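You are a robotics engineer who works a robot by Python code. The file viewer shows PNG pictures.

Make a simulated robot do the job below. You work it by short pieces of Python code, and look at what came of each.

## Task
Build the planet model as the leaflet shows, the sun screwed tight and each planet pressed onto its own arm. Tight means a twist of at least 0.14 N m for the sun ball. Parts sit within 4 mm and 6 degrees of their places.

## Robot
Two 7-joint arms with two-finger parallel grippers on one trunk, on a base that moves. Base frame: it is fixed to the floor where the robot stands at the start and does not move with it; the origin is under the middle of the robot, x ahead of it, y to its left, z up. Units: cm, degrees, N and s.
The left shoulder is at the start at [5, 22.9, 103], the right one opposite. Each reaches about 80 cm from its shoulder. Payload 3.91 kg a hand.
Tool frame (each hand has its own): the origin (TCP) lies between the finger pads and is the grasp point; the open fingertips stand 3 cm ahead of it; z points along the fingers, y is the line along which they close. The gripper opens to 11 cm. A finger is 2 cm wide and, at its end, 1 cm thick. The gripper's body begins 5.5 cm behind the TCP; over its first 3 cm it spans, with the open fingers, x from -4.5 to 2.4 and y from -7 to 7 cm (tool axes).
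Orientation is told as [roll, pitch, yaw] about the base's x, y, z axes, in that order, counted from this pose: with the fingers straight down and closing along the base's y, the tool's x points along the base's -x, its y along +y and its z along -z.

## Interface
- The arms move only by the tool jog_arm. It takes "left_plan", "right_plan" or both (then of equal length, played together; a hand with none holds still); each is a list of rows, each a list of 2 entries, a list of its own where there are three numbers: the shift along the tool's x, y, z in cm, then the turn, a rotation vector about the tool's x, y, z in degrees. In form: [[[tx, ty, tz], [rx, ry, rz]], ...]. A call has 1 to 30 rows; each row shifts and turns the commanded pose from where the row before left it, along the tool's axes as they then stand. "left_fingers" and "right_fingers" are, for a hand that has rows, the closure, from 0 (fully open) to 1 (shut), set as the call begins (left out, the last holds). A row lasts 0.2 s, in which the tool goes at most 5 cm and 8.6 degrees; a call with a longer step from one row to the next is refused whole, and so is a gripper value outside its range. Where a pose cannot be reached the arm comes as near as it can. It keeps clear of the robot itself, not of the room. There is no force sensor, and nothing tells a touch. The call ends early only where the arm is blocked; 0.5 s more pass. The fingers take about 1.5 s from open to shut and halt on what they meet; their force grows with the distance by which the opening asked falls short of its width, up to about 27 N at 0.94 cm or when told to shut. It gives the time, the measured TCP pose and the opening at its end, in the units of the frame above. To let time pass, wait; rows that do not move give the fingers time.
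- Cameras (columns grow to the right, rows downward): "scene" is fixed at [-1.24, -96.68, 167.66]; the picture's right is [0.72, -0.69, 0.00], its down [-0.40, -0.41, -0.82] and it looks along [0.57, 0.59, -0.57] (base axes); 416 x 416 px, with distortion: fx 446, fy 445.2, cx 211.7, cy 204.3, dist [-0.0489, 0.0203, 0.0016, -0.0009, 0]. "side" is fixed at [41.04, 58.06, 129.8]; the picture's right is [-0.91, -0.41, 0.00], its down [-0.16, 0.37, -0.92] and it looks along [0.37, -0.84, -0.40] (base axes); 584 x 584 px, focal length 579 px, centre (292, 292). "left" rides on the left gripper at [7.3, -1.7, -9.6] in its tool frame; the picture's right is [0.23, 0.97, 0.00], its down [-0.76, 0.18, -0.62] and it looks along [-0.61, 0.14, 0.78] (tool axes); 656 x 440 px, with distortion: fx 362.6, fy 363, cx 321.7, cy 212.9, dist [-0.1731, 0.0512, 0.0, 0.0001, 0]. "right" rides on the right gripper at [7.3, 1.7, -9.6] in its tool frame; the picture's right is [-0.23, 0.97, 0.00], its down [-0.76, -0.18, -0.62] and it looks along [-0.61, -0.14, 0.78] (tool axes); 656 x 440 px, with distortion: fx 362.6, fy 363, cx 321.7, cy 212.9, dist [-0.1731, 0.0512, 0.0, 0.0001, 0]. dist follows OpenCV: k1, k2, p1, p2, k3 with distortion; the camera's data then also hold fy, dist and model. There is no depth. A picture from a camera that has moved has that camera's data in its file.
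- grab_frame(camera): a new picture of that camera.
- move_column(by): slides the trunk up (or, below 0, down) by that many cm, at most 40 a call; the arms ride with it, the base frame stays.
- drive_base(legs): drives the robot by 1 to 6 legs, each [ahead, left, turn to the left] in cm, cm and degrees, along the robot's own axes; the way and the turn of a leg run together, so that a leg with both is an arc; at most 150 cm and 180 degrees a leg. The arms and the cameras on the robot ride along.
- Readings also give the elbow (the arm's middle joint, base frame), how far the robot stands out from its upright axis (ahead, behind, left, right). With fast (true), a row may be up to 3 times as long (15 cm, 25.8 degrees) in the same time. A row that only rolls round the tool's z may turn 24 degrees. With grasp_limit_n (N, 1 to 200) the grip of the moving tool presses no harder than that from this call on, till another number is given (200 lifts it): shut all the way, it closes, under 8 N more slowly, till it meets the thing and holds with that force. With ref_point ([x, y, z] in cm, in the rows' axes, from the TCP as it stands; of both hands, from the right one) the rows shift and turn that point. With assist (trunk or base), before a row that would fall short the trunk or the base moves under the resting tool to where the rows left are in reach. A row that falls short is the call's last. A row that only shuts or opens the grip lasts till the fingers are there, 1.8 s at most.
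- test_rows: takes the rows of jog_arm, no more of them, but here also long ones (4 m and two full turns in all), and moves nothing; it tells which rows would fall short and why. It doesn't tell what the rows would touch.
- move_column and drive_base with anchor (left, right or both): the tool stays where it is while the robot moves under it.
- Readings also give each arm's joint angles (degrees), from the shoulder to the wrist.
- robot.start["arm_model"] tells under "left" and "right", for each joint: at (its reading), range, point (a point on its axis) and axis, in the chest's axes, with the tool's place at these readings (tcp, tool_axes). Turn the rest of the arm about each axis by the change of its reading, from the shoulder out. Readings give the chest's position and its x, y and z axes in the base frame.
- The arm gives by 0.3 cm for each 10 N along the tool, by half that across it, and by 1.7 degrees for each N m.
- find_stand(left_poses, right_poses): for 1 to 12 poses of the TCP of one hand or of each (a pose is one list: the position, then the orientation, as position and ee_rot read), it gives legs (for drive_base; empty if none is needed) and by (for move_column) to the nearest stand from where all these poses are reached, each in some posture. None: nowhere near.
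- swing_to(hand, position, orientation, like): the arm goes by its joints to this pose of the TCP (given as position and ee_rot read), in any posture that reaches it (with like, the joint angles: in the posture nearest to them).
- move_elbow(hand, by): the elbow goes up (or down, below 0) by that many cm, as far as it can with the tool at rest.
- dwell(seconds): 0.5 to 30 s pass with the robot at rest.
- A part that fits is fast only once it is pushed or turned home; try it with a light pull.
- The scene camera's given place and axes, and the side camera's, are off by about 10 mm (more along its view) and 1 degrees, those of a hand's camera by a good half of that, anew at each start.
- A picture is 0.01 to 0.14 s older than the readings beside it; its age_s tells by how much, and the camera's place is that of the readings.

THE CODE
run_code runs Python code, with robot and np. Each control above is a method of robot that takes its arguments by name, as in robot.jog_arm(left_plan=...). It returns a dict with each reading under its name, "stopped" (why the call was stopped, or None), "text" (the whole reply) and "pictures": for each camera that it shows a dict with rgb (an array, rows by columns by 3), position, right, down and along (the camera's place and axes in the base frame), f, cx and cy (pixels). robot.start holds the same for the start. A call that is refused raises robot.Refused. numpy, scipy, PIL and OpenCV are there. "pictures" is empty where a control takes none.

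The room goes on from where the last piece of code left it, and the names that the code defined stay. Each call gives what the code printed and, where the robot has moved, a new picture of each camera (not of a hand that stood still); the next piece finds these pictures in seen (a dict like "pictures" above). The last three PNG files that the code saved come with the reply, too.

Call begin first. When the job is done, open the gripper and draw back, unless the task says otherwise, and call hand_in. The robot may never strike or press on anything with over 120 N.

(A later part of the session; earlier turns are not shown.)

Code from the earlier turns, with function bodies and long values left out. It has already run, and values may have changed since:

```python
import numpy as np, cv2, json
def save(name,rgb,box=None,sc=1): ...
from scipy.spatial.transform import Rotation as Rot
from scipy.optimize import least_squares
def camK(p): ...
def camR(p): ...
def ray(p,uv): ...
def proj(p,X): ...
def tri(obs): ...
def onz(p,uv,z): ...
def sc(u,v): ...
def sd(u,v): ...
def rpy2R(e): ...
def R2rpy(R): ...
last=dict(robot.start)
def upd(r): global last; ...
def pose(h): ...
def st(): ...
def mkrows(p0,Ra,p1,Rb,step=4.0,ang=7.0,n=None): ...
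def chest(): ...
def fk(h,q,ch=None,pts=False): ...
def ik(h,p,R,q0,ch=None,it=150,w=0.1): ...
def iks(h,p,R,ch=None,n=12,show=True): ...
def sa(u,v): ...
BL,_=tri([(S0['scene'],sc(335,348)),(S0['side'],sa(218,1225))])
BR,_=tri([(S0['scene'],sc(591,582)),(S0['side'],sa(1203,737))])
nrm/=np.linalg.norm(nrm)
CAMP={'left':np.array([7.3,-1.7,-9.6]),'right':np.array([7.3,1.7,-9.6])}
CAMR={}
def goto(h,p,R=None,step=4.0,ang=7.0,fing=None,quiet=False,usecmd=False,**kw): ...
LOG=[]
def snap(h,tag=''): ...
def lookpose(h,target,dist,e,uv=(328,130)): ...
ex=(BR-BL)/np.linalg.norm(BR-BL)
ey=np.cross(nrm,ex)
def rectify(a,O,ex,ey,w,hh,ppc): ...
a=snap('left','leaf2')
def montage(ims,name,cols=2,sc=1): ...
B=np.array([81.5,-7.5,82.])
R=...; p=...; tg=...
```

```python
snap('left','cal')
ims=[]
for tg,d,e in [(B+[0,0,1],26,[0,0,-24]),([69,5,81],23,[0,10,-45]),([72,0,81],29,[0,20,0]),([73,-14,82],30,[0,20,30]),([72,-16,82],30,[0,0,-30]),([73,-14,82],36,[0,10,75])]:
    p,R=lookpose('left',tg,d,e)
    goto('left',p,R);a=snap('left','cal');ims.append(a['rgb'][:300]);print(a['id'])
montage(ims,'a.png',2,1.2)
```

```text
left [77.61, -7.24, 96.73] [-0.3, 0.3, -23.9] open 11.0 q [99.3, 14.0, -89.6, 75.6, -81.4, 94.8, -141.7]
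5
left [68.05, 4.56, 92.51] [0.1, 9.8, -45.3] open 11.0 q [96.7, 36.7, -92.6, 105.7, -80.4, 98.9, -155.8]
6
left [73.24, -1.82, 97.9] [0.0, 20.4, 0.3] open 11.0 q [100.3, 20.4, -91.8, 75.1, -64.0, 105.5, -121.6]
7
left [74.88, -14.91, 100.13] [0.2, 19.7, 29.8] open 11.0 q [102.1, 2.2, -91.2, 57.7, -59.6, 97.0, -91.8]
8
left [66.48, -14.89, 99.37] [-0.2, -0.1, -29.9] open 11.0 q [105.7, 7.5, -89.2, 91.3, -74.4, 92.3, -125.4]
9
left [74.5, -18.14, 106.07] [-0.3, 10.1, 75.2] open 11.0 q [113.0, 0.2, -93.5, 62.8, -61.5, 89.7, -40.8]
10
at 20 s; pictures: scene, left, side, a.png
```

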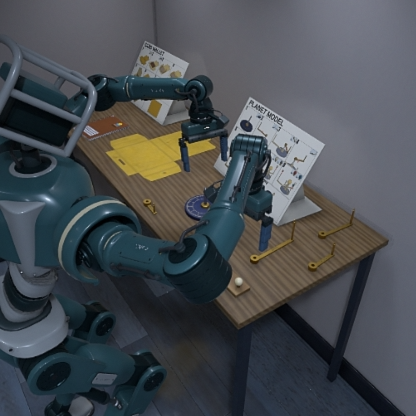

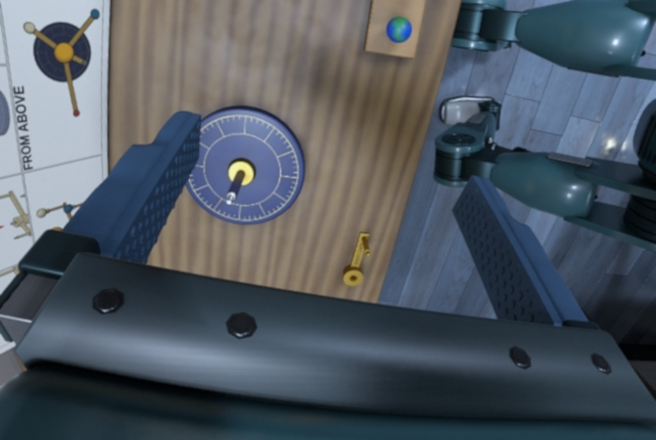

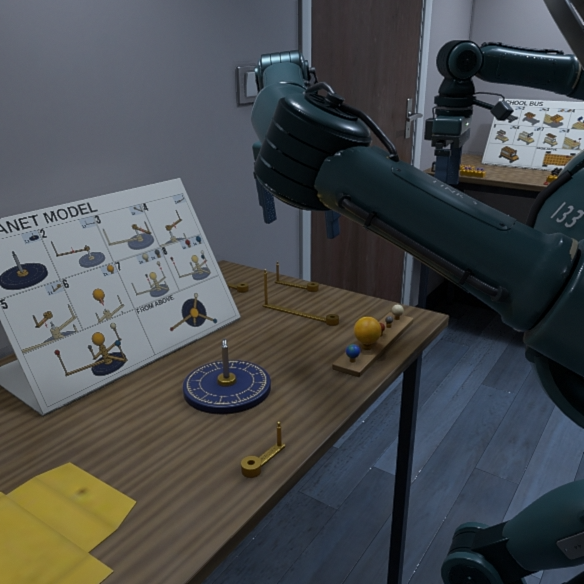

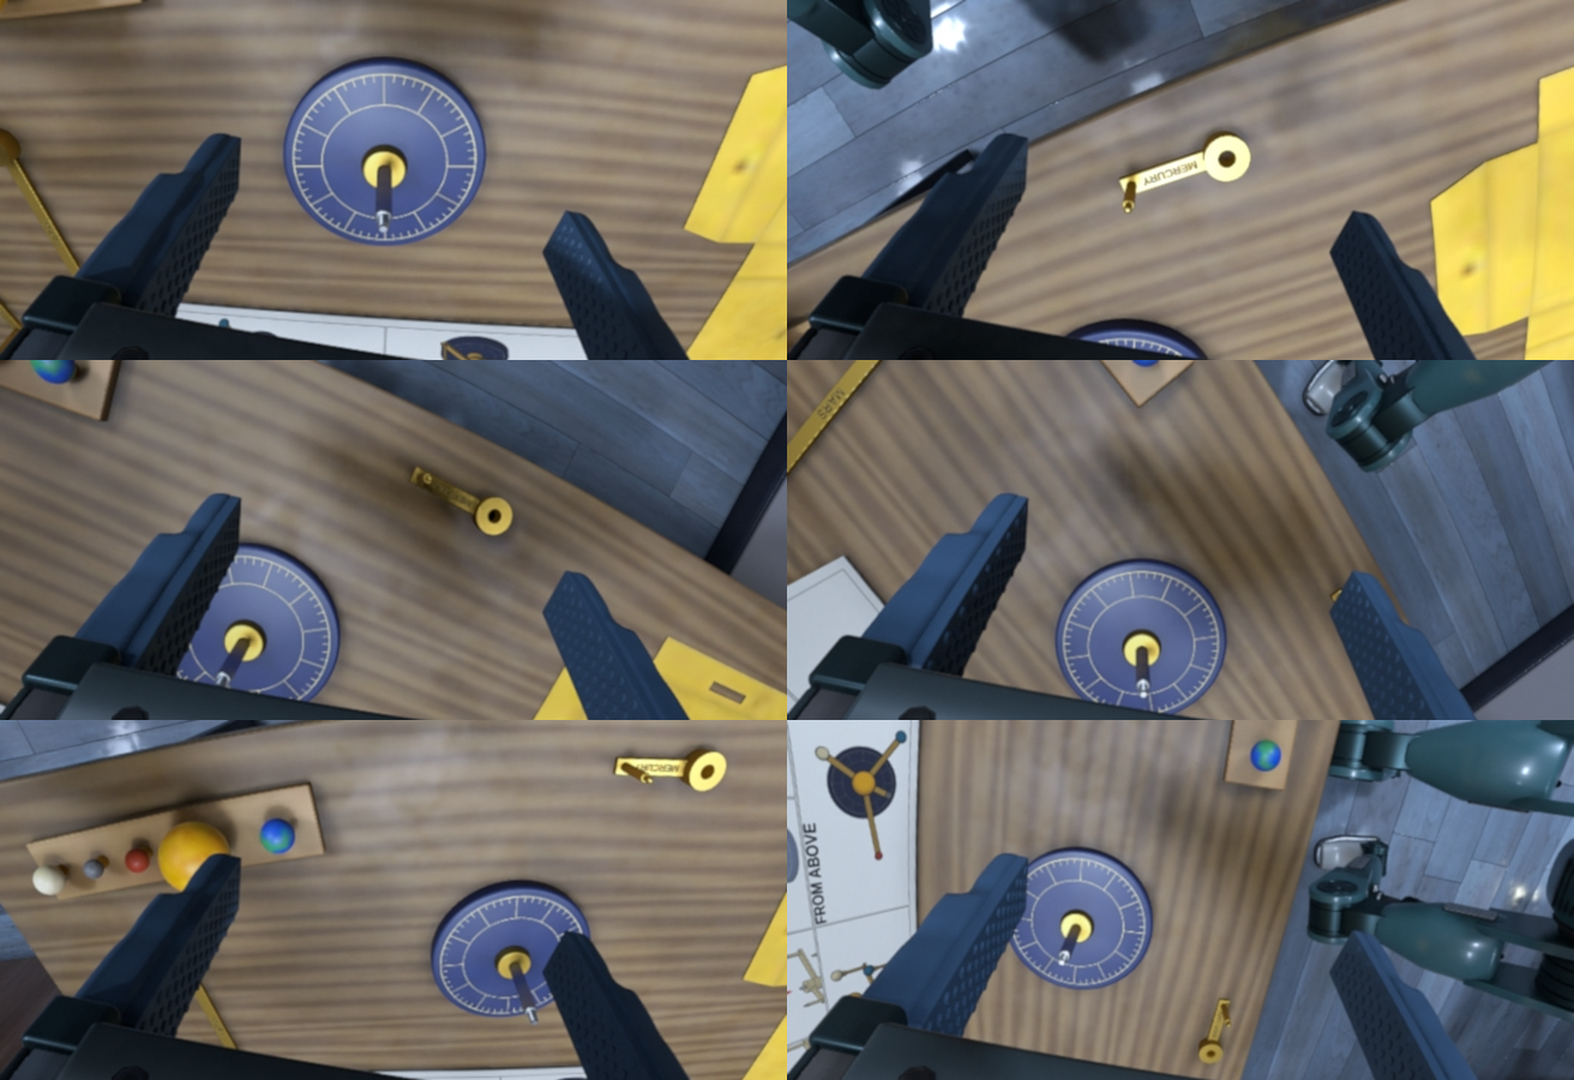

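```python
ims=[]
for tg,d,e,uv in [(B,29,[0,15,120],(330,120)),(B,28,[0,0,80],(330,100)),(B,27,[15,0,40],(330,150)),(B,30,[-15,-15,10],(330,170)),(B,34,[0,-15,-20],(420,70)),(B,33,[0,10,-40],(240,60)),(B,26,[10,5,-45],(330,140))]:
    p,R=lookpose('left',tg,d,e,uv)
    q,e1,e2=ik('left',p,R,last['left_joint angles'])
    print(p,q,e1,e2)
    if p[2]<96.5 or e1>0.1 or e2>0.5: print('skip');continue
    goto('left',p,R);a=snap('left','cal');ims.append(a['rgb'][:300]);print(a['id'])
montage(ims,'a.png',2,1.0)
goto('left',[62,20,105],[0,0,0])
```

```text
[82.72 -6.32 99.34] [103.38  19.02 -93.4   72.55 -76.61  79.81  -6.21] 1.2434497875801753e-14 1.4991817707985717e-14
left [82.64, -6.28, 99.23] [0.0, 14.9, 120.0] open 11.0 q [109.4, 18.1, -103.8, 72.6, -68.2, 73.9, -8.1]
11
[ 82.28 -10.09  98.5 ] [ 105.53    2.24 -100.1    53.93  -71.95   91.68  -49.19] 1.5177199488856154e-14 1.3449023889657082e-14
left [82.12, -10.12, 98.58] [0.1, -0.2, 80.1] open 11.0 q [106.7, 1.9, -102.6, 53.9, -69.5, 90.6, -49.5]
12
[ 81.04 -14.98  95.13] [  96.3   -22.    -93.98    8.88  -86.33  108.93 -105.24] 4.1779902992438505 4.365218392430617
skip
[69.61 -7.94 95.44] [103.32  28.57 -94.63 113.83 -94.97  73.33 -84.43] 2.0408786293082065e-14 1.6352993002250982e-14
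skip
[ 73.05 -13.6  103.12] [ 113.99   11.57  -94.7    89.51  -79.22   82.5  -121.92] 0.0 7.786334830014414e-15
left [73.23, -13.5, 103.13] [-0.1, -15.0, -20.2] open 11.0 q [113.6, 11.8, -94.3, 89.3, -79.6, 82.7, -122.4]
13
[ 86.33  -3.43 103.66] [ 104.34  -11.35  -90.25   11.66  -86.94  112.3  -171.  ] 0.5691351557312788 22.049192821494568
skip
[76.65 -8.18 95.36] [ 105.93    7.92 -101.63   76.56  -79.91   93.16 -158.85] 7.105427357601002e-15 2.8529730601229926e-14
skip
left [61.82, 19.98, 105.05] [-0.4, -0.2, -0.3] open 11.0 q [122.3, 70.2, -95.1, 118.4, -67.7, 106.4, -129.0]
at 29 s; pictures: scene, left, side, a.png
```

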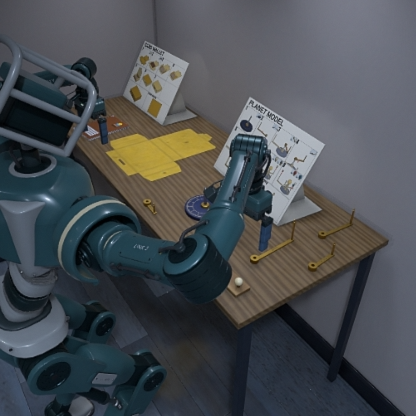

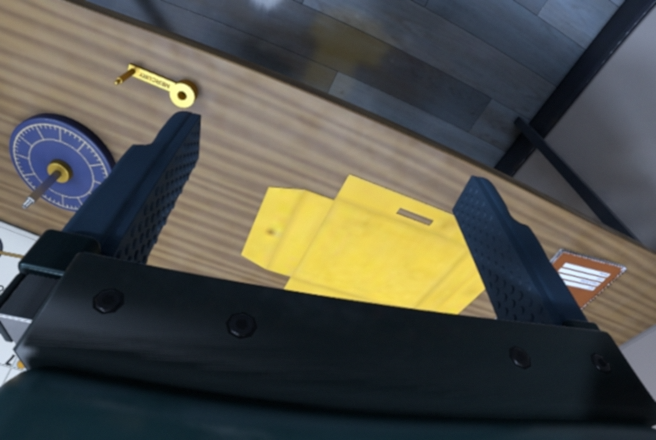

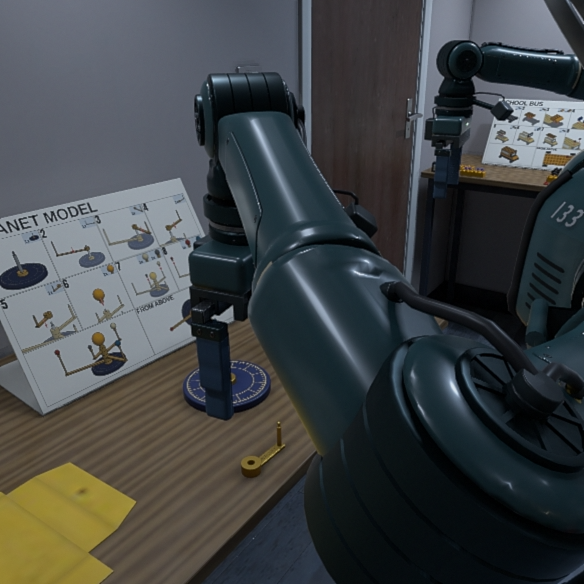

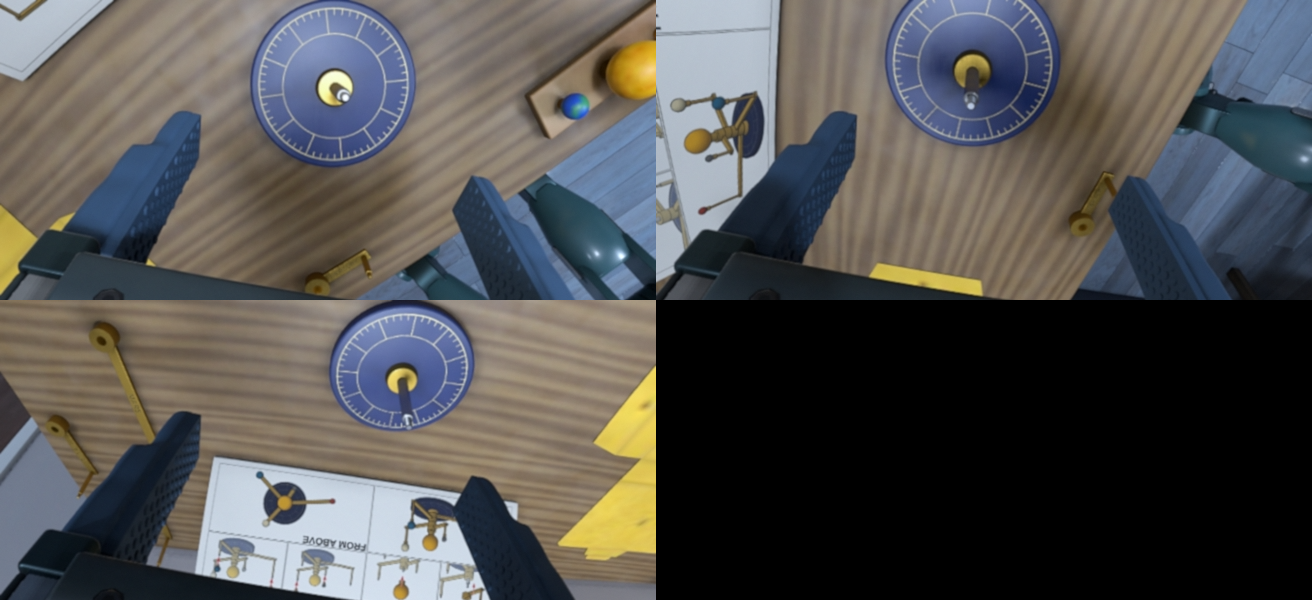

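```python
snap('left','park')
ims=[]
for tg,d,e,uv in [(B,30,[0,0,20],(330,110)),(B,27,[0,0,-10],(330,130)),(B,30,[0,-15,10],(330,130)),(B,30,[0,15,-45],(330,130)),(B,29,[0,10,-85],(330,120)),(B,29,[0,15,20],(300,110)),(B,28,[0,0,60],(330,120)),(B,29,[0,10,100],(330,130)),(B,29,[0,20,135],(330,150)),(B,33,[0,-15,70],(330,140))]:
    p,R=lookpose('right',tg,d,e,uv)
    q,e1,e2=ik('right',p,R,last['right_joint angles'])
    print(p,q,round(e1,2),round(e2,2))
    if p[2]<96.5 or e1>0.1 or e2>0.5: print('skip');continue
    r=goto('right',p,R)
    if r['stopped']: break
    a=snap('right','cal');ims.append(a['rgb'][:300]);print(a['id'])
montage(ims,'a.png',2,1.0)
```

```text
[ 77.51  -8.61 100.06] [-65.   146.    78.64  80.03 112.21 -86.12  46.46] 18.37 24.02
skip
[77.41 -6.37 96.72] [-65.   146.    75.64  81.62 111.68 -81.02  79.07] 20.59 26.73
skip
[71.71 -8.58 97.41] [-65.   146.    79.16 103.27  95.22 -76.78  76.23] 12.96 18.31
skip
[ 81.38  -6.48 100.26] [-65.   146.    74.9   65.17 128.35 -83.97  97.91] 22.73 27.54
skip
[81.78 -6.05 99.35] [-65.   146.    75.49  71.84 118.86 -76.95 143.24] 21.71 25.91
skip
[81.89 -4.7  99.35] [-65.   146.    74.81  61.36 123.71 -95.42  38.46] 28.82 36.44
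skip
[ 79.2  -10.8   97.93] [-65.   146.    75.15  78.42 112.1  -83.56   2.24] 17.55 22.65
skip
[81.32 -9.7  99.16] [-65.   146.    76.46  73.81 106.92 -92.04 -35.63] 22.56 28.99
skip
[81.32 -8.54 99.06] [-65.   146.    77.56  82.08  94.28 -91.25 -60.77] 23.29 29.84
skip
[ 76.28 -18.79  99.12] [-63.67 146.    70.57  92.94 115.82 -69.53 -14.07] 2.1 3.13
skip
Traceback (most recent call last):
  File "code13", line 12, in <module>
    montage(ims,'a.png',2,1.0)
    ~~~~~~~^^^^^^^^^^^^^^^^^^^
  File "code10", line 4, in montage
    H=max(i.shape[0] for i in ims);W=max(i.shape[1] for i in ims);rows=(len(ims)+cols-1)//cols
ValueError: max() iterable argument is empty
at 29 s; pictures: none, as the robot has not moved
```

```python
for p,e in [([62,-35,105],[0,0,0]),([77.5,-8.6,100],[0,0,20]),([74.6,-35.7,84],[0,0,0])]:
    print(p,e);iks('right',p,rpy2R(e),n=20)
print(robot.test_rows(right_plan=mkrows(*pose('right'),np.array([77.5,-8.6,100]),rpy2R([0,0,20])))['text'])
```

```text
[62, -35, 105] [0, 0, 0]
   [-25. 127.  45. 119. 126. -85.  50.] 20 elbow [ 41. -57. 126.]
   [ 117.   61.  -90.  119.  -66.  104. -119.] 11 elbow [ 46. -59. 116.]
   [ 110.   61.  -82.  119.  112. -107.   62.] 8 elbow [ 47. -59. 114.]
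[77.5, -8.6, 100] [0, 0, 20]
   [ 106.    5.  -94.   67.  -74.   94. -138.] 21 elbow [ 62. -34. 117.]
   [  92.    4.  -72.   67.   85. -108.   43.] 7 elbow [ 63. -33. 110.]
[74.6, -35.7, 84] [0, 0, 0]
   [-62. 141.  39.  97. 111. -57.  42.] 4 elbow [ 54. -52. 119.]
   [  81.   51.  -87.   97.  -96.   87. -134.] 28 elbow [ 52. -56. 105.]
   [  59.   46.  -57.   97.   70. -102.   43.] 13 elbow [ 52. -54.  98.]
   [  91.   50. -101.   97.   90.  -80.   47.] 35 elbow [ 53. -56. 108.]
right hand would fall short: row 8, 9, 10, 11, 12 (row 8: joint 1, 2 at its end (1 is at the shoulder); short by 0.7 cm and 0.0 degrees; another posture of the arm reaches the last pose; with assist the robot looks for a place from which the rows are in reach)
at 29 s; pictures: scene, side
```

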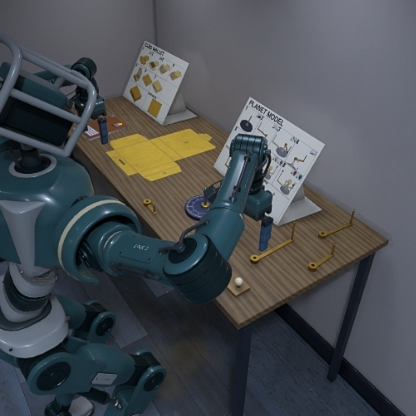

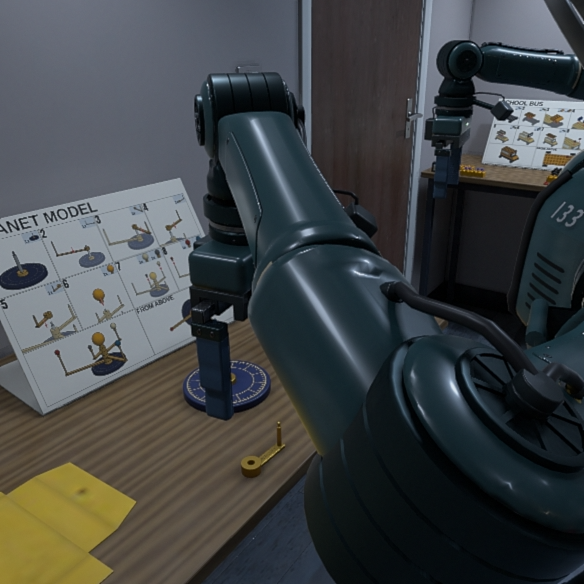

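```python
goto('right',[58,-45,112],[0,0,0])
q,_,_=ik('right',np.array([68,-35,108.]),rpy2R([0,0,0]),[110,61,-82,119,112,-107,62]);print(q)
r=upd(robot.swing_to(hand='right',position=[68,-35,108],orientation=[0,0,0],like=[float(x) for x in q]));st()
```

```text
right [58.05, -44.78, 112.18] [-0.1, 0.0, -0.3] open 11.0 q [4.4, 122.1, 22.3, 113.2, 130.4, -98.8, 31.6]
[ 124.3    52.83  -98.88  103.32  114.53 -103.25   51.53]
left [61.84, 19.97, 105.1] [-0.2, -0.1, 0.1] open 11.0 q [122.2, 69.8, -94.5, 118.0, -67.5, 107.0, -128.6] elb [42.65, 41.28, 114.82]
right [68.03, -35.1, 108.14] [-0.1, 0.0, 0.1] open 11.0 q [120.9, 52.8, -94.2, 102.9, 113.2, -105.7, 52.3] elb [49.14, -56.87, 118.26]
t 34.4 base [26.78, -9.99, -0.3] chest [26.68, -10.09, 108.01] [-30.0, 20.3] [46.2, 29.5, 57.7, 52.8]
at 34 s; pictures: scene, right, side
```

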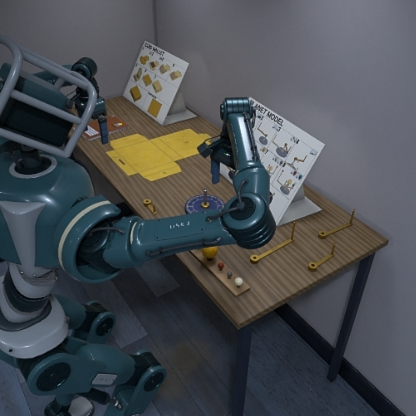

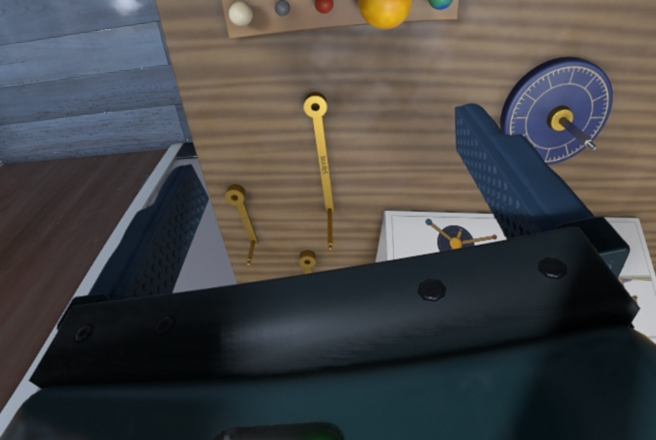

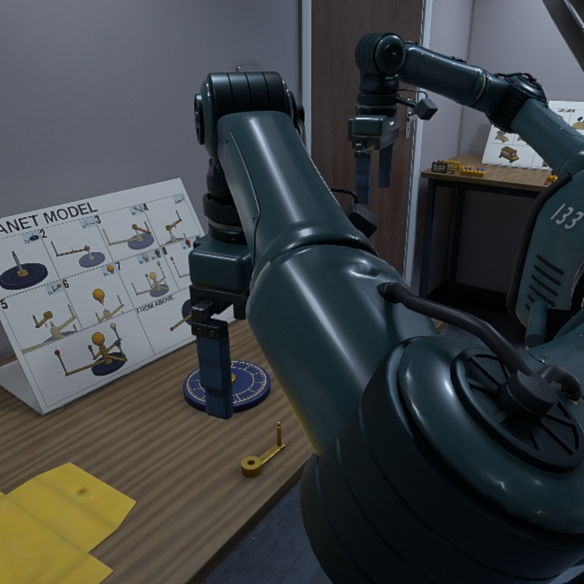

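```python
snap('right','cal')
ims=[]
for tg,d,e,uv in [(B,30,[0,0,20],(330,110)),(B,27,[0,0,-10],(330,130)),(B,30,[0,-15,10],(330,130)),(B,30,[0,15,-45],(330,130)),(B,29,[0,10,-85],(330,120)),(B,29,[0,15,20],(300,110)),(B,28,[0,0,60],(330,120)),(B,29,[0,10,100],(330,130)),(B,29,[0,20,135],(330,150)),(B,33,[0,-15,70],(330,140))]:
    p,R=lookpose('right',tg,d,e,uv)
    q,e1,e2=ik('right',p,R,last['right_joint angles'])
    if p[2]<96.5 or e1>0.1 or e2>0.5: print('skip',p,q);continue
    r=goto('right',p,R)
    if r['stopped']: break
    a=snap('right','cal');ims.append(a['rgb'][:300]);print(a['id'])
montage(ims,'a.png',2,1.0)
```

```text
right [77.55, -8.41, 100.08] [0.1, 0.4, 19.9] open 11.0 q [107.0, 4.6, -95.6, 66.3, 107.5, -93.3, 41.2]
16
right [77.41, -6.53, 96.64] [-0.1, -0.4, -10.1] open 11.0 q [105.6, 1.7, -99.7, 65.8, 107.6, -88.3, 72.4]
17
right [71.63, -8.54, 97.41] [0.3, -15.2, 10.2] open 11.0 q [111.3, 14.0, -100.3, 98.4, 95.3, -77.5, 73.3]
18
right [81.36, -6.46, 100.19] [-0.2, 15.2, -45.3] open 11.0 q [102.9, -4.6, -95.3, 37.9, 118.2, -96.8, 89.5]
19
right [81.86, -6.05, 99.34] [0.4, 9.9, -85.1] open 11.0 q [107.3, -0.1, -102.9, 52.0, 118.2, -83.6, 135.0]
20
skip [81.89 -4.7  99.35] [ 100.61  -22.    -88.03    3.     96.28 -112.85   11.2 ]
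right [79.39, -10.82, 97.87] [0.3, 0.1, 60.4] open 11.0 q [103.8, 7.4, -95.1, 65.7, 104.1, -92.8, -2.6]
21
right [81.15, -9.81, 99.25] [-0.2, 10.0, 100.1] open 11.0 q [104.5, -2.5, -96.3, 52.7, 98.5, -100.2, -46.4]
22
right [81.44, -8.42, 99.06] [0.3, 19.9, 135.2] open 11.0 q [106.7, -3.0, -99.3, 61.1, 90.5, -95.5, -73.5]
23
right [76.14, -18.84, 98.97] [-0.2, -15.2, 69.8] open 11.0 q [103.3, 33.3, -91.6, 93.7, 103.8, -80.0, -9.4]
24
at 53 s; pictures: scene, right, side, a.png
```

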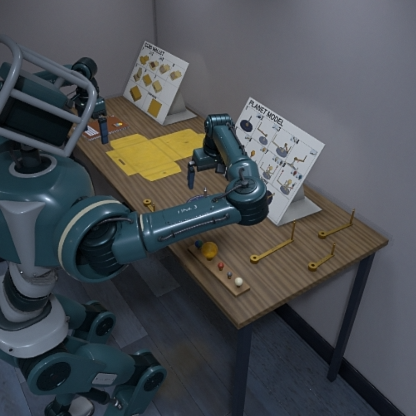

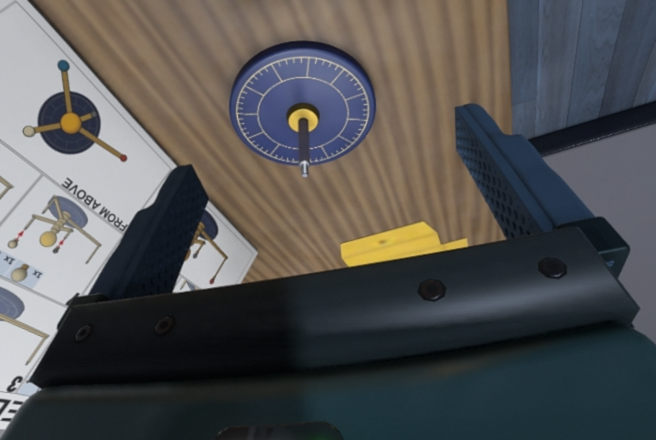

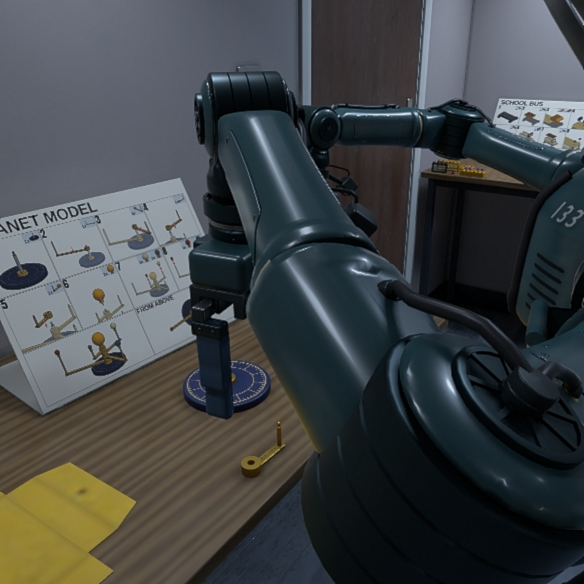

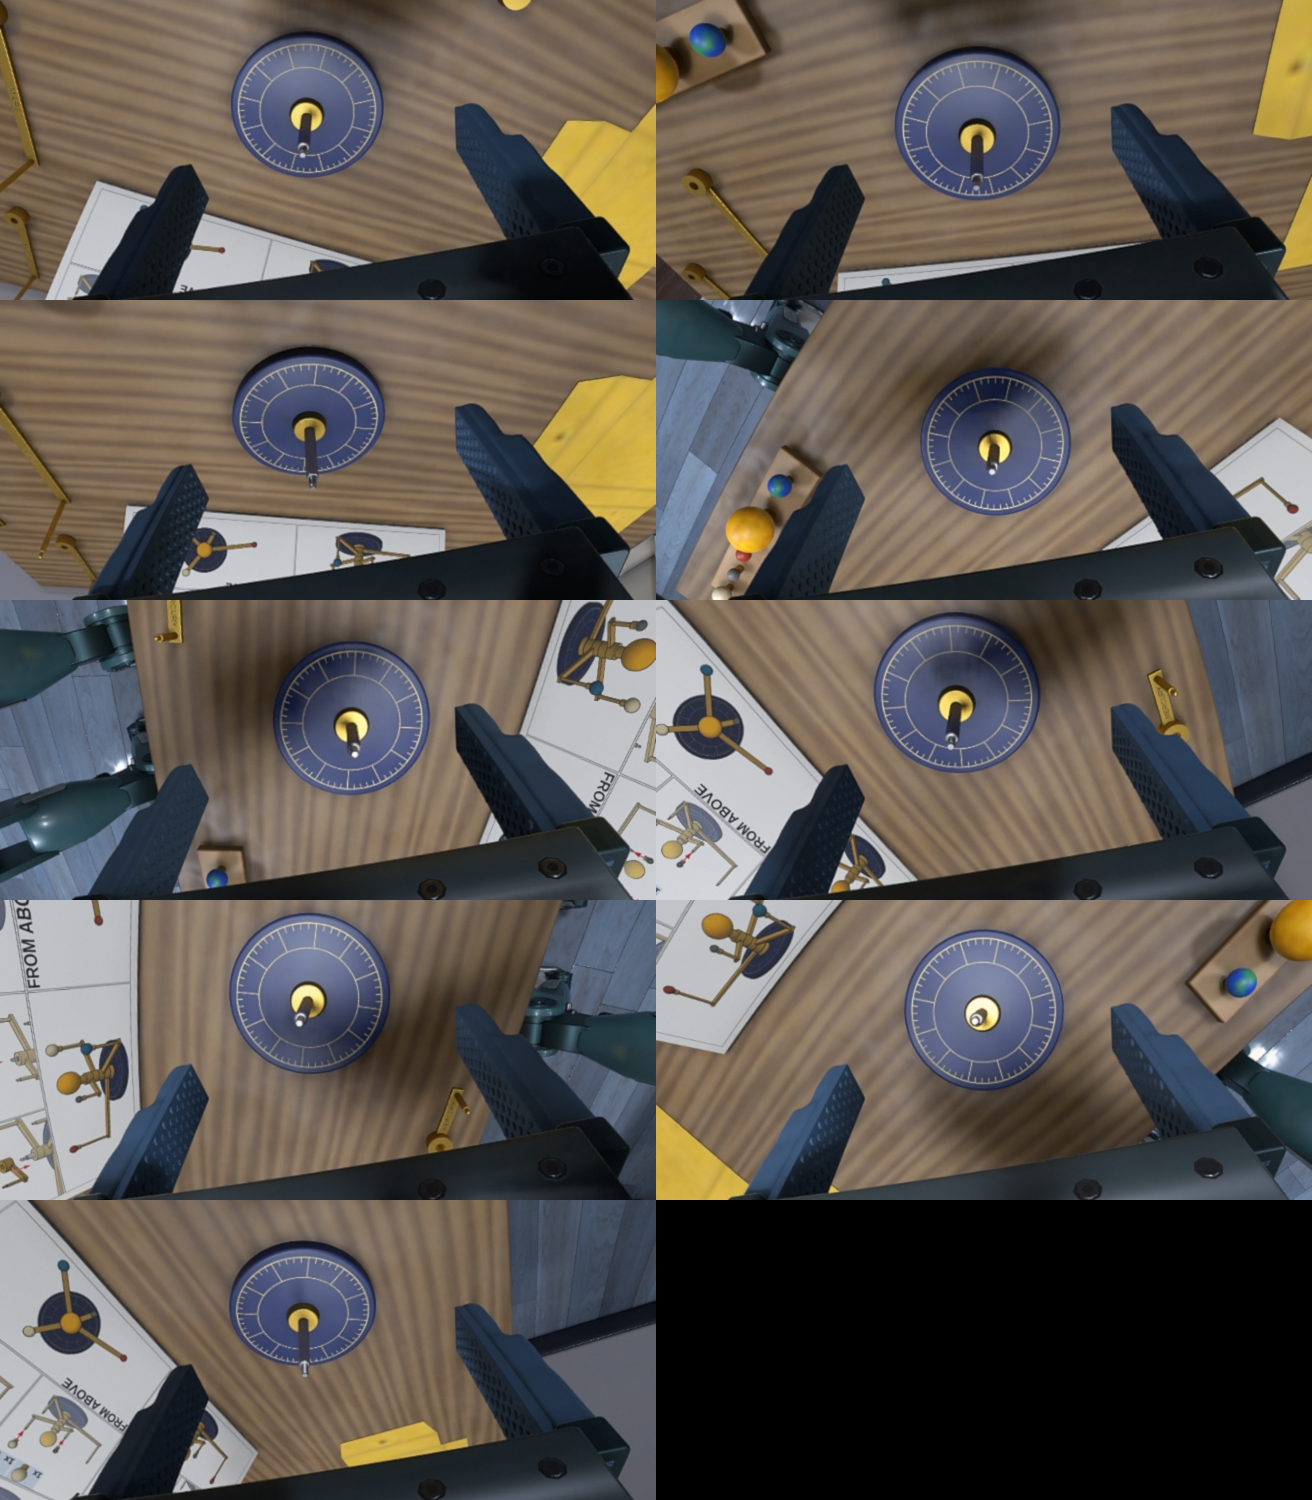

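```python
np.set_printoptions(precision=2,suppress=True,linewidth=170)
for a in LOG:
    h=a['cam'];R=a['tR'];Rc=camR(a)
    pf,Rf=fk(h,a['q'],a['ch'])
    Rt=Rc@CAMR[h].T; pc=a['position']-Rt@CAMP[h]
    print(a['id'],h,'cam-read',pc-a['tp'],np.degrees(Rot.from_matrix(Rt@R.T).as_rotvec()),'fk-read',pf-a['tp'],np.degrees(Rot.from_matrix(Rf@R.T).as_rotvec()),'fk-cam',pf-pc,np.degrees(Rot.from_matrix(Rf@Rt.T).as_rotvec()))
ims=[rectify(a,np.array([72.5,-16.5,81.6]),np.array([1,0,0]),np.array([0,1,0]),18,18,16) for a in LOG]
montage(ims,'a.png',5)
```

```text
0 left cam-read [ 0.06 -0.14 -0.17] [0. 0. 0.] fk-read [-0.1  -0.14 -0.15] [-0.09  0.   -0.01] fk-cam [-0.16 -0.    0.02] [-0.09  0.   -0.01]
1 right cam-read [0.08 0.3  0.08] [ 0. -0. -0.] fk-read [-0.07  0.11 -0.03] [-0.04 -0.    0.08] fk-cam [-0.15 -0.19 -0.11] [-0.04 -0.    0.08]
2 left cam-read [ 0.06  0.06 -0.02] [-0.1   0.06  0.05] fk-read [-0.07  0.02  0.03] [ 0.06  0.06 -0.07] fk-cam [-0.13 -0.04  0.05] [ 0.16 -0.01 -0.12]
3 left cam-read [-0.1  -0.07 -0.09] [-0.1  -0.13 -0.06] fk-read [-0.07 -0.08  0.14] [-0.06 -0.17 -0.04] fk-cam [ 0.04 -0.01  0.23] [ 0.04 -0.04  0.03]
4 left cam-read [-0.19  0.07 -0.27] [-0.03  0.09  0.21] fk-read [-0.12  0.05  0.01] [0.1  0.06 0.11] fk-cam [ 0.07 -0.02  0.28] [ 0.13 -0.03 -0.1 ]
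5 left cam-read [ 0.03 -0.04 -0.2 ] [-0.13 -0.03  0.04] fk-read [-0.05 -0.14  0.06] [-0.07  0.03 -0.04] fk-cam [-0.08 -0.1   0.26] [ 0.06  0.06 -0.08]
6 left cam-read [ 0.06  0.02 -0.14] [-0.18  0.16  0.12] fk-read [ 0.02  0.07 -0.12] [-0.04  0.13  0.1 ] fk-cam [-0.04  0.05  0.01] [ 0.13 -0.03 -0.02]
7 left cam-read [ 0.07  0.23 -0.04] [ 0.1  -0.19 -0.  ] fk-read [0.07 0.11 0.01] [ 0.15 -0.13  0.01] fk-cam [ 0.   -0.12  0.05] [0.06 0.06 0.01]
8 left cam-read [ 0.05 -0.04 -0.09] [-0.06 -0.16  0.08] fk-read [ 0.01 -0.06 -0.01] [-0.01 -0.05  0.08] fk-cam [-0.04 -0.02  0.08] [0.04 0.11 0.  ]
9 left cam-read [0.02 0.01 0.05] [ 0.01 -0.06  0.16] fk-read [ 0.05 -0.01  0.17] [ 0.08 -0.08  0.03] fk-cam [ 0.03 -0.02  0.12] [ 0.07 -0.02 -0.13]
10 left cam-read [ 0.02  0.08 -0.09] [ 0.04  0.01 -0.04] fk-read [ 0.03 -0.01 -0.13] [ 0.05  0.04 -0.  ] fk-cam [ 0.01 -0.09 -0.04] [0.01 0.03 0.04]
11 left cam-read [ 0.01 -0.07 -0.04] [ 0.12 -0.07 -0.05] fk-read [ 0.08 -0.01 -0.1 ] [ 0.1  -0.02 -0.03] fk-cam [ 0.07  0.06 -0.06] [-0.02  0.05  0.02]
12 left cam-read [ 0.03 -0.03 -0.17] [-0.01 -0.01 -0.03] fk-read [ 0.1  -0.03 -0.11] [-0.11  0.04 -0.05] fk-cam [ 0.07 -0.    0.06] [-0.09  0.06 -0.02]
13 left cam-read [0.1  0.05 0.02] [-0.1  -0.15  0.05] fk-read [ 0.04  0.03 -0.01] [-0.07 -0.11  0.06] fk-cam [-0.06 -0.02 -0.03] [0.03 0.04 0.01]
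14 left cam-read [ 0.02  0.1  -0.27] [-0.02 -0.07 -0.02] fk-read [ 0.05  0.06 -0.07] [0.06 0.05 0.03] fk-cam [ 0.02 -0.03  0.2 ] [0.08 0.12 0.05]
15 right cam-read [0.09 0.18 0.  ] [ 0.07 -0.   -0.  ] fk-read [-0.07  0.09 -0.04] [-0.08  0.12 -0.02] fk-cam [-0.17 -0.09 -0.04] [-0.14  0.12 -0.02]
16 right cam-read [-0.08  0.05  0.04] [ 0.17  0.08 -0.07] fk-read [-0.22  0.    0.05] [-0.01 -0.02  0.02] fk-cam [-0.14 -0.04  0.01] [-0.18 -0.09  0.09]
17 right cam-read [-0.01  0.14 -0.  ] [-0.03 -0.02 -0.11] fk-read [ 0.02  0.07 -0.06] [-0.05  0.07 -0.02] fk-cam [ 0.04 -0.07 -0.05] [-0.03  0.09  0.09]
18 right cam-read [ 0.08  0.01 -0.25] [-0.08  0.08  0.05] fk-read [-0.04  0.01 -0.13] [-0.01  0.01 -0.01] fk-cam [-0.12 -0.    0.12] [ 0.07 -0.07 -0.06]
19 right cam-read [0.04 0.08 0.07] [ 0.07 -0.02  0.  ] fk-read [ 0.02 -0.03 -0.03] [ 0.06 -0.02 -0.09] fk-cam [-0.02 -0.11 -0.1 ] [-0.01 -0.01 -0.09]
20 right cam-read [0.02 0.09 0.06] [-0.04  0.07 -0.13] fk-read [-0.01  0.01  0.02] [-0.02  0.06 -0.12] fk-cam [-0.03 -0.08 -0.04] [ 0.02 -0.01  0.01]
21 right cam-read [-0.03  0.17 -0.03] [-0.08 -0.    0.09] fk-read [-0.16  0.07  0.12] [-0.02 -0.    0.  ] fk-cam [-0.13 -0.1   0.14] [ 0.07  0.   -0.09]
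22 right cam-read [-0.02  0.15 -0.06] [ 0.01  0.22 -0.02] fk-read [0.02 0.11 0.01] [0.08 0.17 0.06] fk-cam [ 0.04 -0.05  0.06] [ 0.07 -0.05  0.08]
23 right cam-read [-0.06  0.04  0.04] [-0.05  0.12 -0.23] fk-read [0.  0.1 0.1] [ 0.05 -0.03 -0.05] fk-cam [0.07 0.07 0.06] [ 0.1  -0.15  0.18]
24 right cam-read [-0.03  0.22 -0.03] [ 0.03  0.17 -0.04] fk-read [-0.04  0.05 -0.09] [-0.04  0.06  0.05] fk-cam [-0.01 -0.18 -0.06] [-0.07 -0.11  0.09]
at 53 s; pictures: a.png
```

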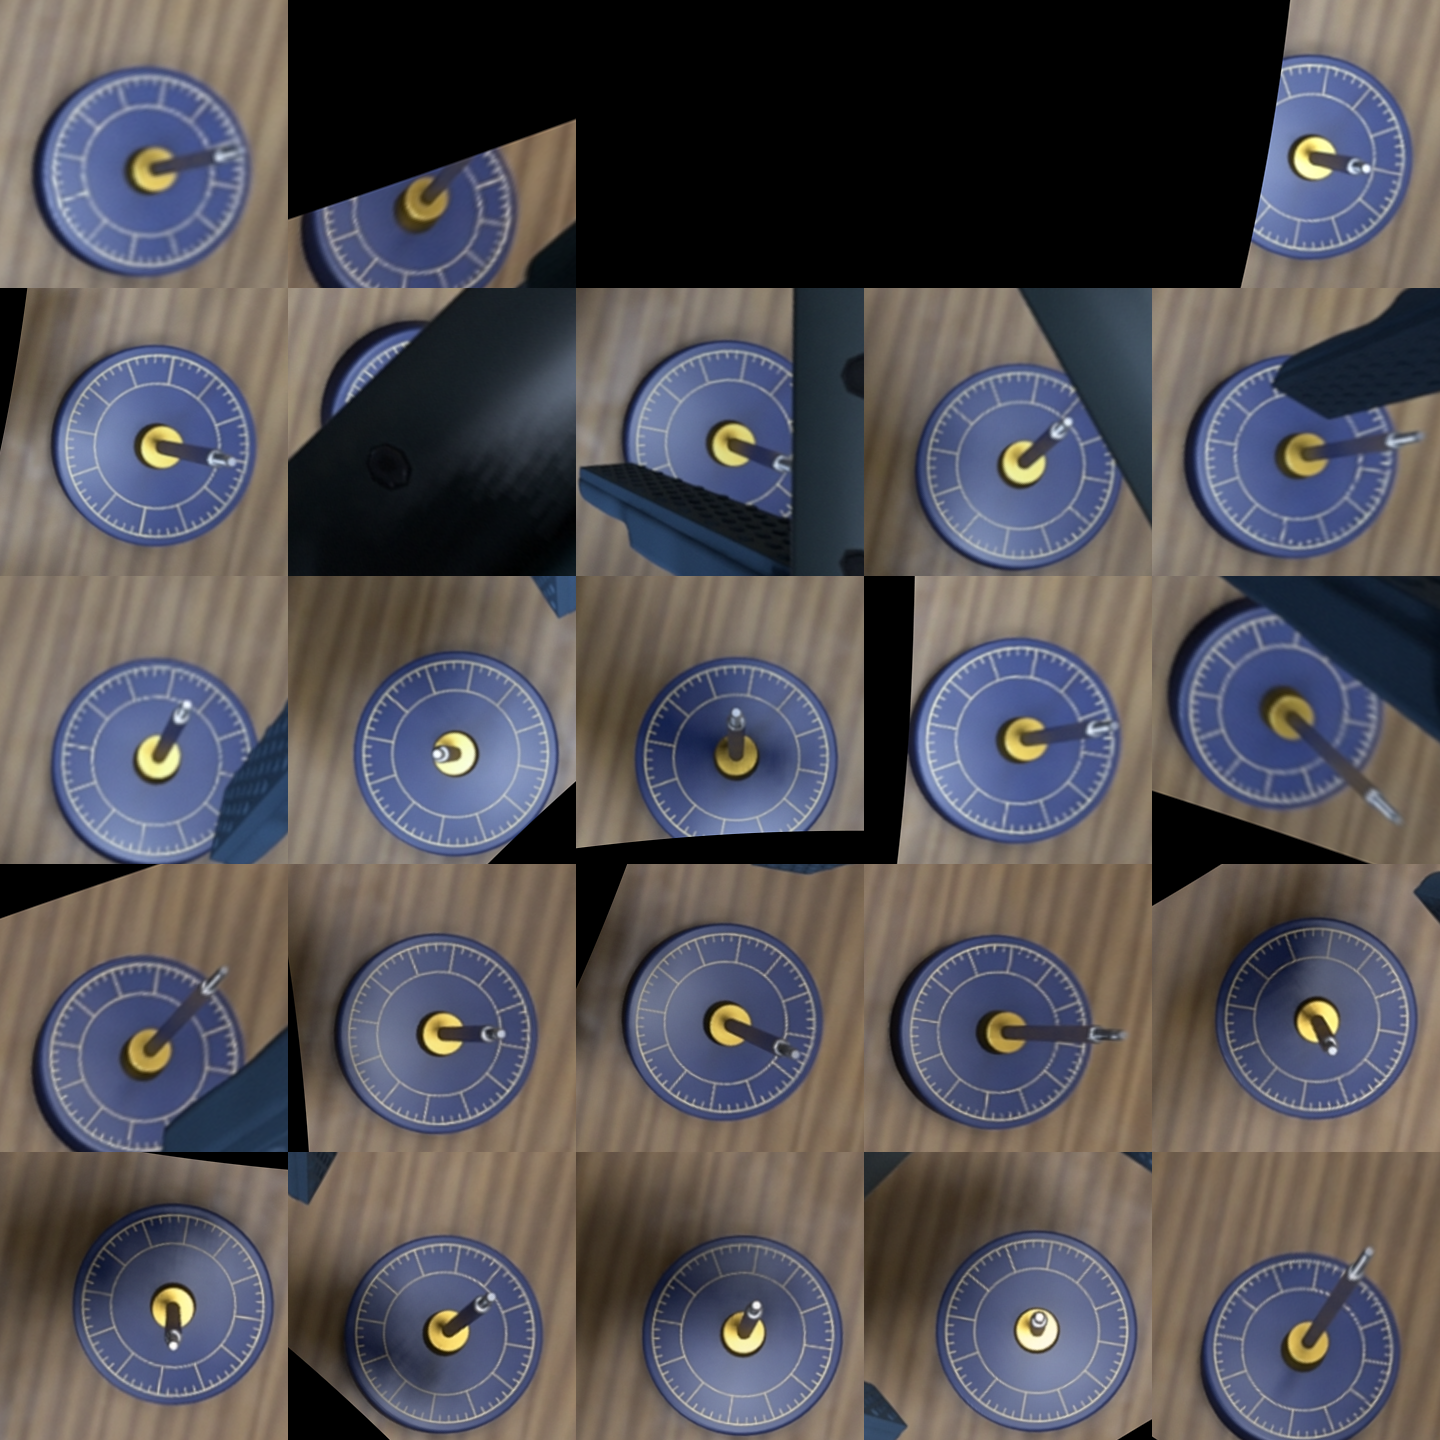

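```python
from scipy import ndimage as ndi
def pj(pos,Rc,K,d,X):
    c=(X-pos)@Rc;x=c[:,0]/c[:,2];y=c[:,1]/c[:,2];r2=x*x+y*y
    f=1+d[0]*r2+d[1]*r2*r2+d[4]*r2**3
    xd=x*f+2*d[2]*x*y+d[3]*(r2+2*x*x);yd=y*f+d[2]*(r2+2*y*y)+2*d[3]*x*y
    return np.c_[K[0,0]*xd+K[0,2],K[1,1]*yd+K[1,2]]
def proj(p,X):
    K,d=camK(p);X2=np.atleast_2d(np.array(X,float));uv=pj(np.array(p['position']),camR(p),K,d,X2)
    return uv if np.ndim(X)>1 else uv[0]
def rays(p,uv):
    K,d=camK(p)
    n=cv2.undistortPointsIter(np.array(uv,float).reshape(-1,1,2),K,d,None,None,(cv2.TERM_CRITERIA_COUNT|cv2.TERM_CRITERIA_EPS,100,1e-10))[:,0]
    return np.c_[n,np.ones(len(n))]
def ridge(a):
    g=a['rgb'].astype(float);g=(g[...,0]+g[...,1])/2
    return ndi.gaussian_filter(g,0.6)-ndi.gaussian_filter(g,2.5)
def dialpts(D):
    # D: x,y,z,phase,r1,r2 ; returns points, normals, kind
    P=[];N=[];Kd=[]
    for k,r in((0,D[4]),(1,D[5])):
        for t in np.radians(D[3]+2.5+5*np.arange(72)):
            n=np.array([np.cos(t),np.sin(t),0]);P.append(D[:3]+r*n);N.append(n);Kd.append((k,0))
    for j in range(12):
        t=np.radians(D[3]+30*j);e=np.array([np.cos(t),np.sin(t),0])
        for f in(0.2,0.35,0.5,0.65):
            P.append(D[:3]+e*(D[4]+f*(D[5]-D[4])));N.append([-e[1],e[0],0]);Kd.append((2,j))
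    return np.array(P),np.array(N),np.array(Kd)
def dialcoarse(a,D,rng=1.6,stp=0.08):
    rg=np.clip(ridge(a),-10,15);P,N,Kd=dialpts(D);best=(-1e9,)
    for dx in np.arange(-rng,rng+1e-6,stp):
        for dy in np.arange(-rng,rng+1e-6,stp):
            uv=proj(a,P+[dx,dy,0]);v=ndi.map_coordinates(rg,[uv[:,1],uv[:,0]],order=1,cval=0).mean()
            if v>best[0]: best=(v,dx,dy)
    return best
def dialfeat(a,D,w=0.25,thr=5):
    rg=ridge(a);P,N,Kd=dialpts(D);s=np.linspace(-w,w,41);out=[]
    X=P[:,None]+s[None,:,None]*N[:,None];uv=proj(a,X.reshape(-1,3)).reshape(len(P),-1,2)
    v=ndi.map_coordinates(rg,[uv[...,1],uv[...,0]],order=3,cval=0)
    rgb=ndi.gaussian_filter(a['rgb'].astype(float),(2.5,2.5,0))
    for i in range(len(P)):
        j=v[i].argmax()
        if j in(0,40) or v[i,j]<thr: continue
        u,vv=uv[i,j]
        if not(3<u<rg.shape[1]-4 and 3<vv<rg.shape[0]-4): continue
        c=rgb[int(vv),int(u)]
        if c[2]<c[0]*1.02 or c[0]<35 or c[1]>c[0]*1.25: continue
        out.append((u,vv,*Kd[i]))
    return np.array(out).reshape(-1,4)
a=LOG[23]
best=max(((dialcoarse(a,np.array([82.3,-9.7,81.6,ph,r1,r2]),0.3,0.1),ph,r1,r2) for ph in range(0,30,3) for r1 in(3.7,3.8,3.9,4.0) for r2 in(5.5,5.6,5.7,5.8)),key=lambda x:x[0][0]);print(best)
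D0=np.array([82,-9,81.6,*best[1:]])
for a in LOG:
    if a['id'] in(2,3,6): continue
    b=dialcoarse(a,D0,2.6,0.1);Dv=D0+[b[1],b[2],0,0,0,0]
    a['df']=dialfeat(a,Dv);print(a['id'],np.round(b,2),len(a['df']))
```

```text
((np.float64(0.5342273696432662), np.float64(0.10000000000000003), np.float64(5.551115123125783e-17)), 0, 4.0, 5.7)
0 [ 7.41 -0.3  -0.2 ] 140
1 [ 5.13 -1.5  -2.6 ] 88
4 [6.66 0.4  0.7 ] 97
5 [6.34 0.3  0.6 ] 144
7 [4.96 0.   0.8 ] 91
8 [ 7.79  0.3  -0.6 ] 134
9 [ 6.93 -0.4   0.  ] 115
10 [ 7.03  0.2  -1.  ] 134
11 [ 8.7  1.  -0.6] 144
12 [ 7.61  0.5  -0.8 ] 129
13 [8.31 0.2  0.3 ] 140
14 [ 7.2 -1.3  2.2] 124
15 [ 7.4 -0.6 -1.6] 127
16 [ 3.02 -0.2   0.  ] 132
17 [ 2.95 -0.3   0.8 ] 111
18 [ 2.31 -1.4   0.1 ] 103
19 [6.43 0.8  0.8 ] 145
20 [3.86 1.3  0.9 ] 145
21 [ 2.99  0.1  -1.  ] 104
22 [ 2.88  0.9  -0.8 ] 147
23 [ 4.6  1.3 -0.6] 146
24 [ 2.82 -0.2  -2.1 ] 109
at 53 s; pictures: none, as the robot has not moved
```

```python
a=LOG[23]
best=max(((dialcoarse(a,np.array([83.3,-9.6,81.6,ph,r1,r2]),0.15,0.05),ph,r1,r2) for ph in range(0,30,2) for r1 in(3.7,3.8,3.9,4.0) for r2 in(5.5,5.6,5.7,5.8)),key=lambda x:x[0][0]);print(best)
D0=np.array([82,-9,81.6,*best[1:]])
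for a in LOG:
    if a['id'] in(2,3,6): continue
    b=dialcoarse(a,D0,2.8,0.1);Dv=D0+[b[1],b[2],0,0,0,0]
    a['df']=dialfeat(a,Dv);a['dn']=rays(a,a['df'][:,:2]);print(a['id'],np.round(b,2),len(a['df']),end=';')
def rv(v): return Rot.from_rotvec(np.radians(v)).as_matrix()
def dialres(pos,Rc,n,kd,D):
    v=n@Rc.T;X=pos+v*((D[2]-pos[2])/v[:,2])[:,None];d=X[:,:2]-D[:2];r=np.hypot(*d.T)
    t=np.radians(D[3]+30*kd[:,1])
    e=np.where(kd[:,0]==0,r-D[4],np.where(kd[:,0]==1,r-D[5],-np.sin(t)*d[:,0]+np.cos(t)*d[:,1]))
    return e/np.linalg.norm(X-pos,axis=1)*362
def basepose(a,mode):
    h=a['cam'];Rt=camR(a)@CAMR[h].T; pc=a['position']-Rt@CAMP[h]
    if mode=='cam': return pc,Rt
    if mode=='read': return a['tp'],a['tR']
    if mode=='fk': return fk(h,a['q'],a['ch'])
def calib(views,mode,sp=0.06,sr=0.07):
    bp=[basepose(a,mode) for a in views]
    def f(x):
        D=x[:6];r=[]
        for i,a in enumerate(views):
            h=a['cam'];he=x[6:12] if h=='left' else x[12:18];dv=x[18+6*i:24+6*i]
            Rt=rv(dv[3:])@bp[i][1];pos=bp[i][0]+dv[:3]+Rt@(CAMP[h]+he[:3]);Rc=Rt@rv(he[3:])@CAMR[h]
            e=dialres(pos,Rc,a['dn'],a['df'][:,2:],D)/0.4
            r+=[np.sign(e)*np.sqrt(2*np.log1p(e*e/2)),dv[:3]/sp,dv[3:]/sr]
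        r.append(x[6:18]/1.0)
        return np.concatenate(r)
    x0=np.r_[D0,np.zeros(12+6*len(views))]
    s=least_squares(f,x0);return s
views=[a for a in LOG if 'df' in a]
for mode in('cam','read','fk'):
    sol=calib(views,mode);x=sol.x;dv=x[18:].reshape(-1,6)
    print('\n',mode,sol.cost,len(sol.fun),'D',x[:6],'L',x[6:12],'R',x[12:18],'dv rms',dv.std(0).round(3))
    cov=np.linalg.inv(sol.jac.T@sol.jac);print(np.sqrt(np.diag(cov))[:18])
```

```text
((np.float64(14.188383781623918), np.float64(-0.04999999999999999), np.float64(-0.04999999999999999)), 20, 3.9, 5.7)
0 [10.35 -0.3  -0.2 ] 188;1 [ 8.39 -1.5  -2.6 ] 116;4 [9.35 0.4  0.7 ] 132;5 [12.87  0.3   0.7 ] 188;7 [6.74 0.   0.9 ] 117;8 [10.09  0.2  -0.6 ] 182;9 [10.75 -0.4   0.  ] 153;10 [ 8.44  0.2  -1.1 ] 180;11 [11.33  1.   -0.6 ] 192;12 [12.84  0.5  -0.8 ] 173;13 [11.37  0.2   0.3 ] 188;14 [11.14 -1.4   2.2 ] 164;15 [10.41 -0.6  -1.6 ] 164;16 [11.96 -0.1  -0.1 ] 192;17 [ 4.03 -0.2   0.6 ] 190;18 [ 2.18 -1.4   0.1 ] 137;19 [13.9  0.8  0.8] 192;20 [12.83  1.3   0.9 ] 192;21 [ 4.4  0.2 -0.9] 177;22 [11.7  0.9 -0.9] 192;23 [12.52  1.3  -0.6 ] 192;24 [ 4.06  0.   -1.8 ] 169;
 cam 405.4681437561406 3914 D [83.21 -9.11 79.52 20.14  4.26  6.19] L [-0.07 -0.71 -0.15  0.1  -0.13 -0.81] R [ 0.08  0.16 -0.68  0.36 -0.36  0.28] dv rms [0.05 0.04 0.05 0.03 0.04 0.03]
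[0.02 0.02 0.08 0.07 0.01 0.01 0.04 0.04 0.08 0.05 0.05 0.07 0.04 0.04 0.08 0.05 0.06 0.07]

 read 406.93797200283956 3914 D [83.22 -9.18 79.54 20.13  4.28  6.21] L [ 0.   -0.75 -0.13  0.09 -0.22 -0.83] R [ 0.08  0.19 -0.79  0.26 -0.34  0.33] dv rms [0.05 0.05 0.05 0.02 0.04 0.04]
[0.02 0.02 0.08 0.07 0.01 0.01 0.04 0.04 0.08 0.05 0.05 0.07 0.04 0.04 0.08 0.05 0.06 0.07]

 fk 401.69092427177213 3914 D [83.21 -9.15 79.41 20.06  4.27  6.21] L [-0.   -0.67 -0.02  0.12 -0.22 -0.74] R [ 0.08  0.17 -0.63  0.24 -0.4   0.38] dv rms [0.04 0.04 0.05 0.03 0.02 0.03]
[0.02 0.02 0.08 0.07 0.01 0.01 0.04 0.04 0.08 0.05 0.05 0.07 0.04 0.04 0.08 0.05 0.06 0.07]
at 53 s; pictures: none, as the robot has not moved
```

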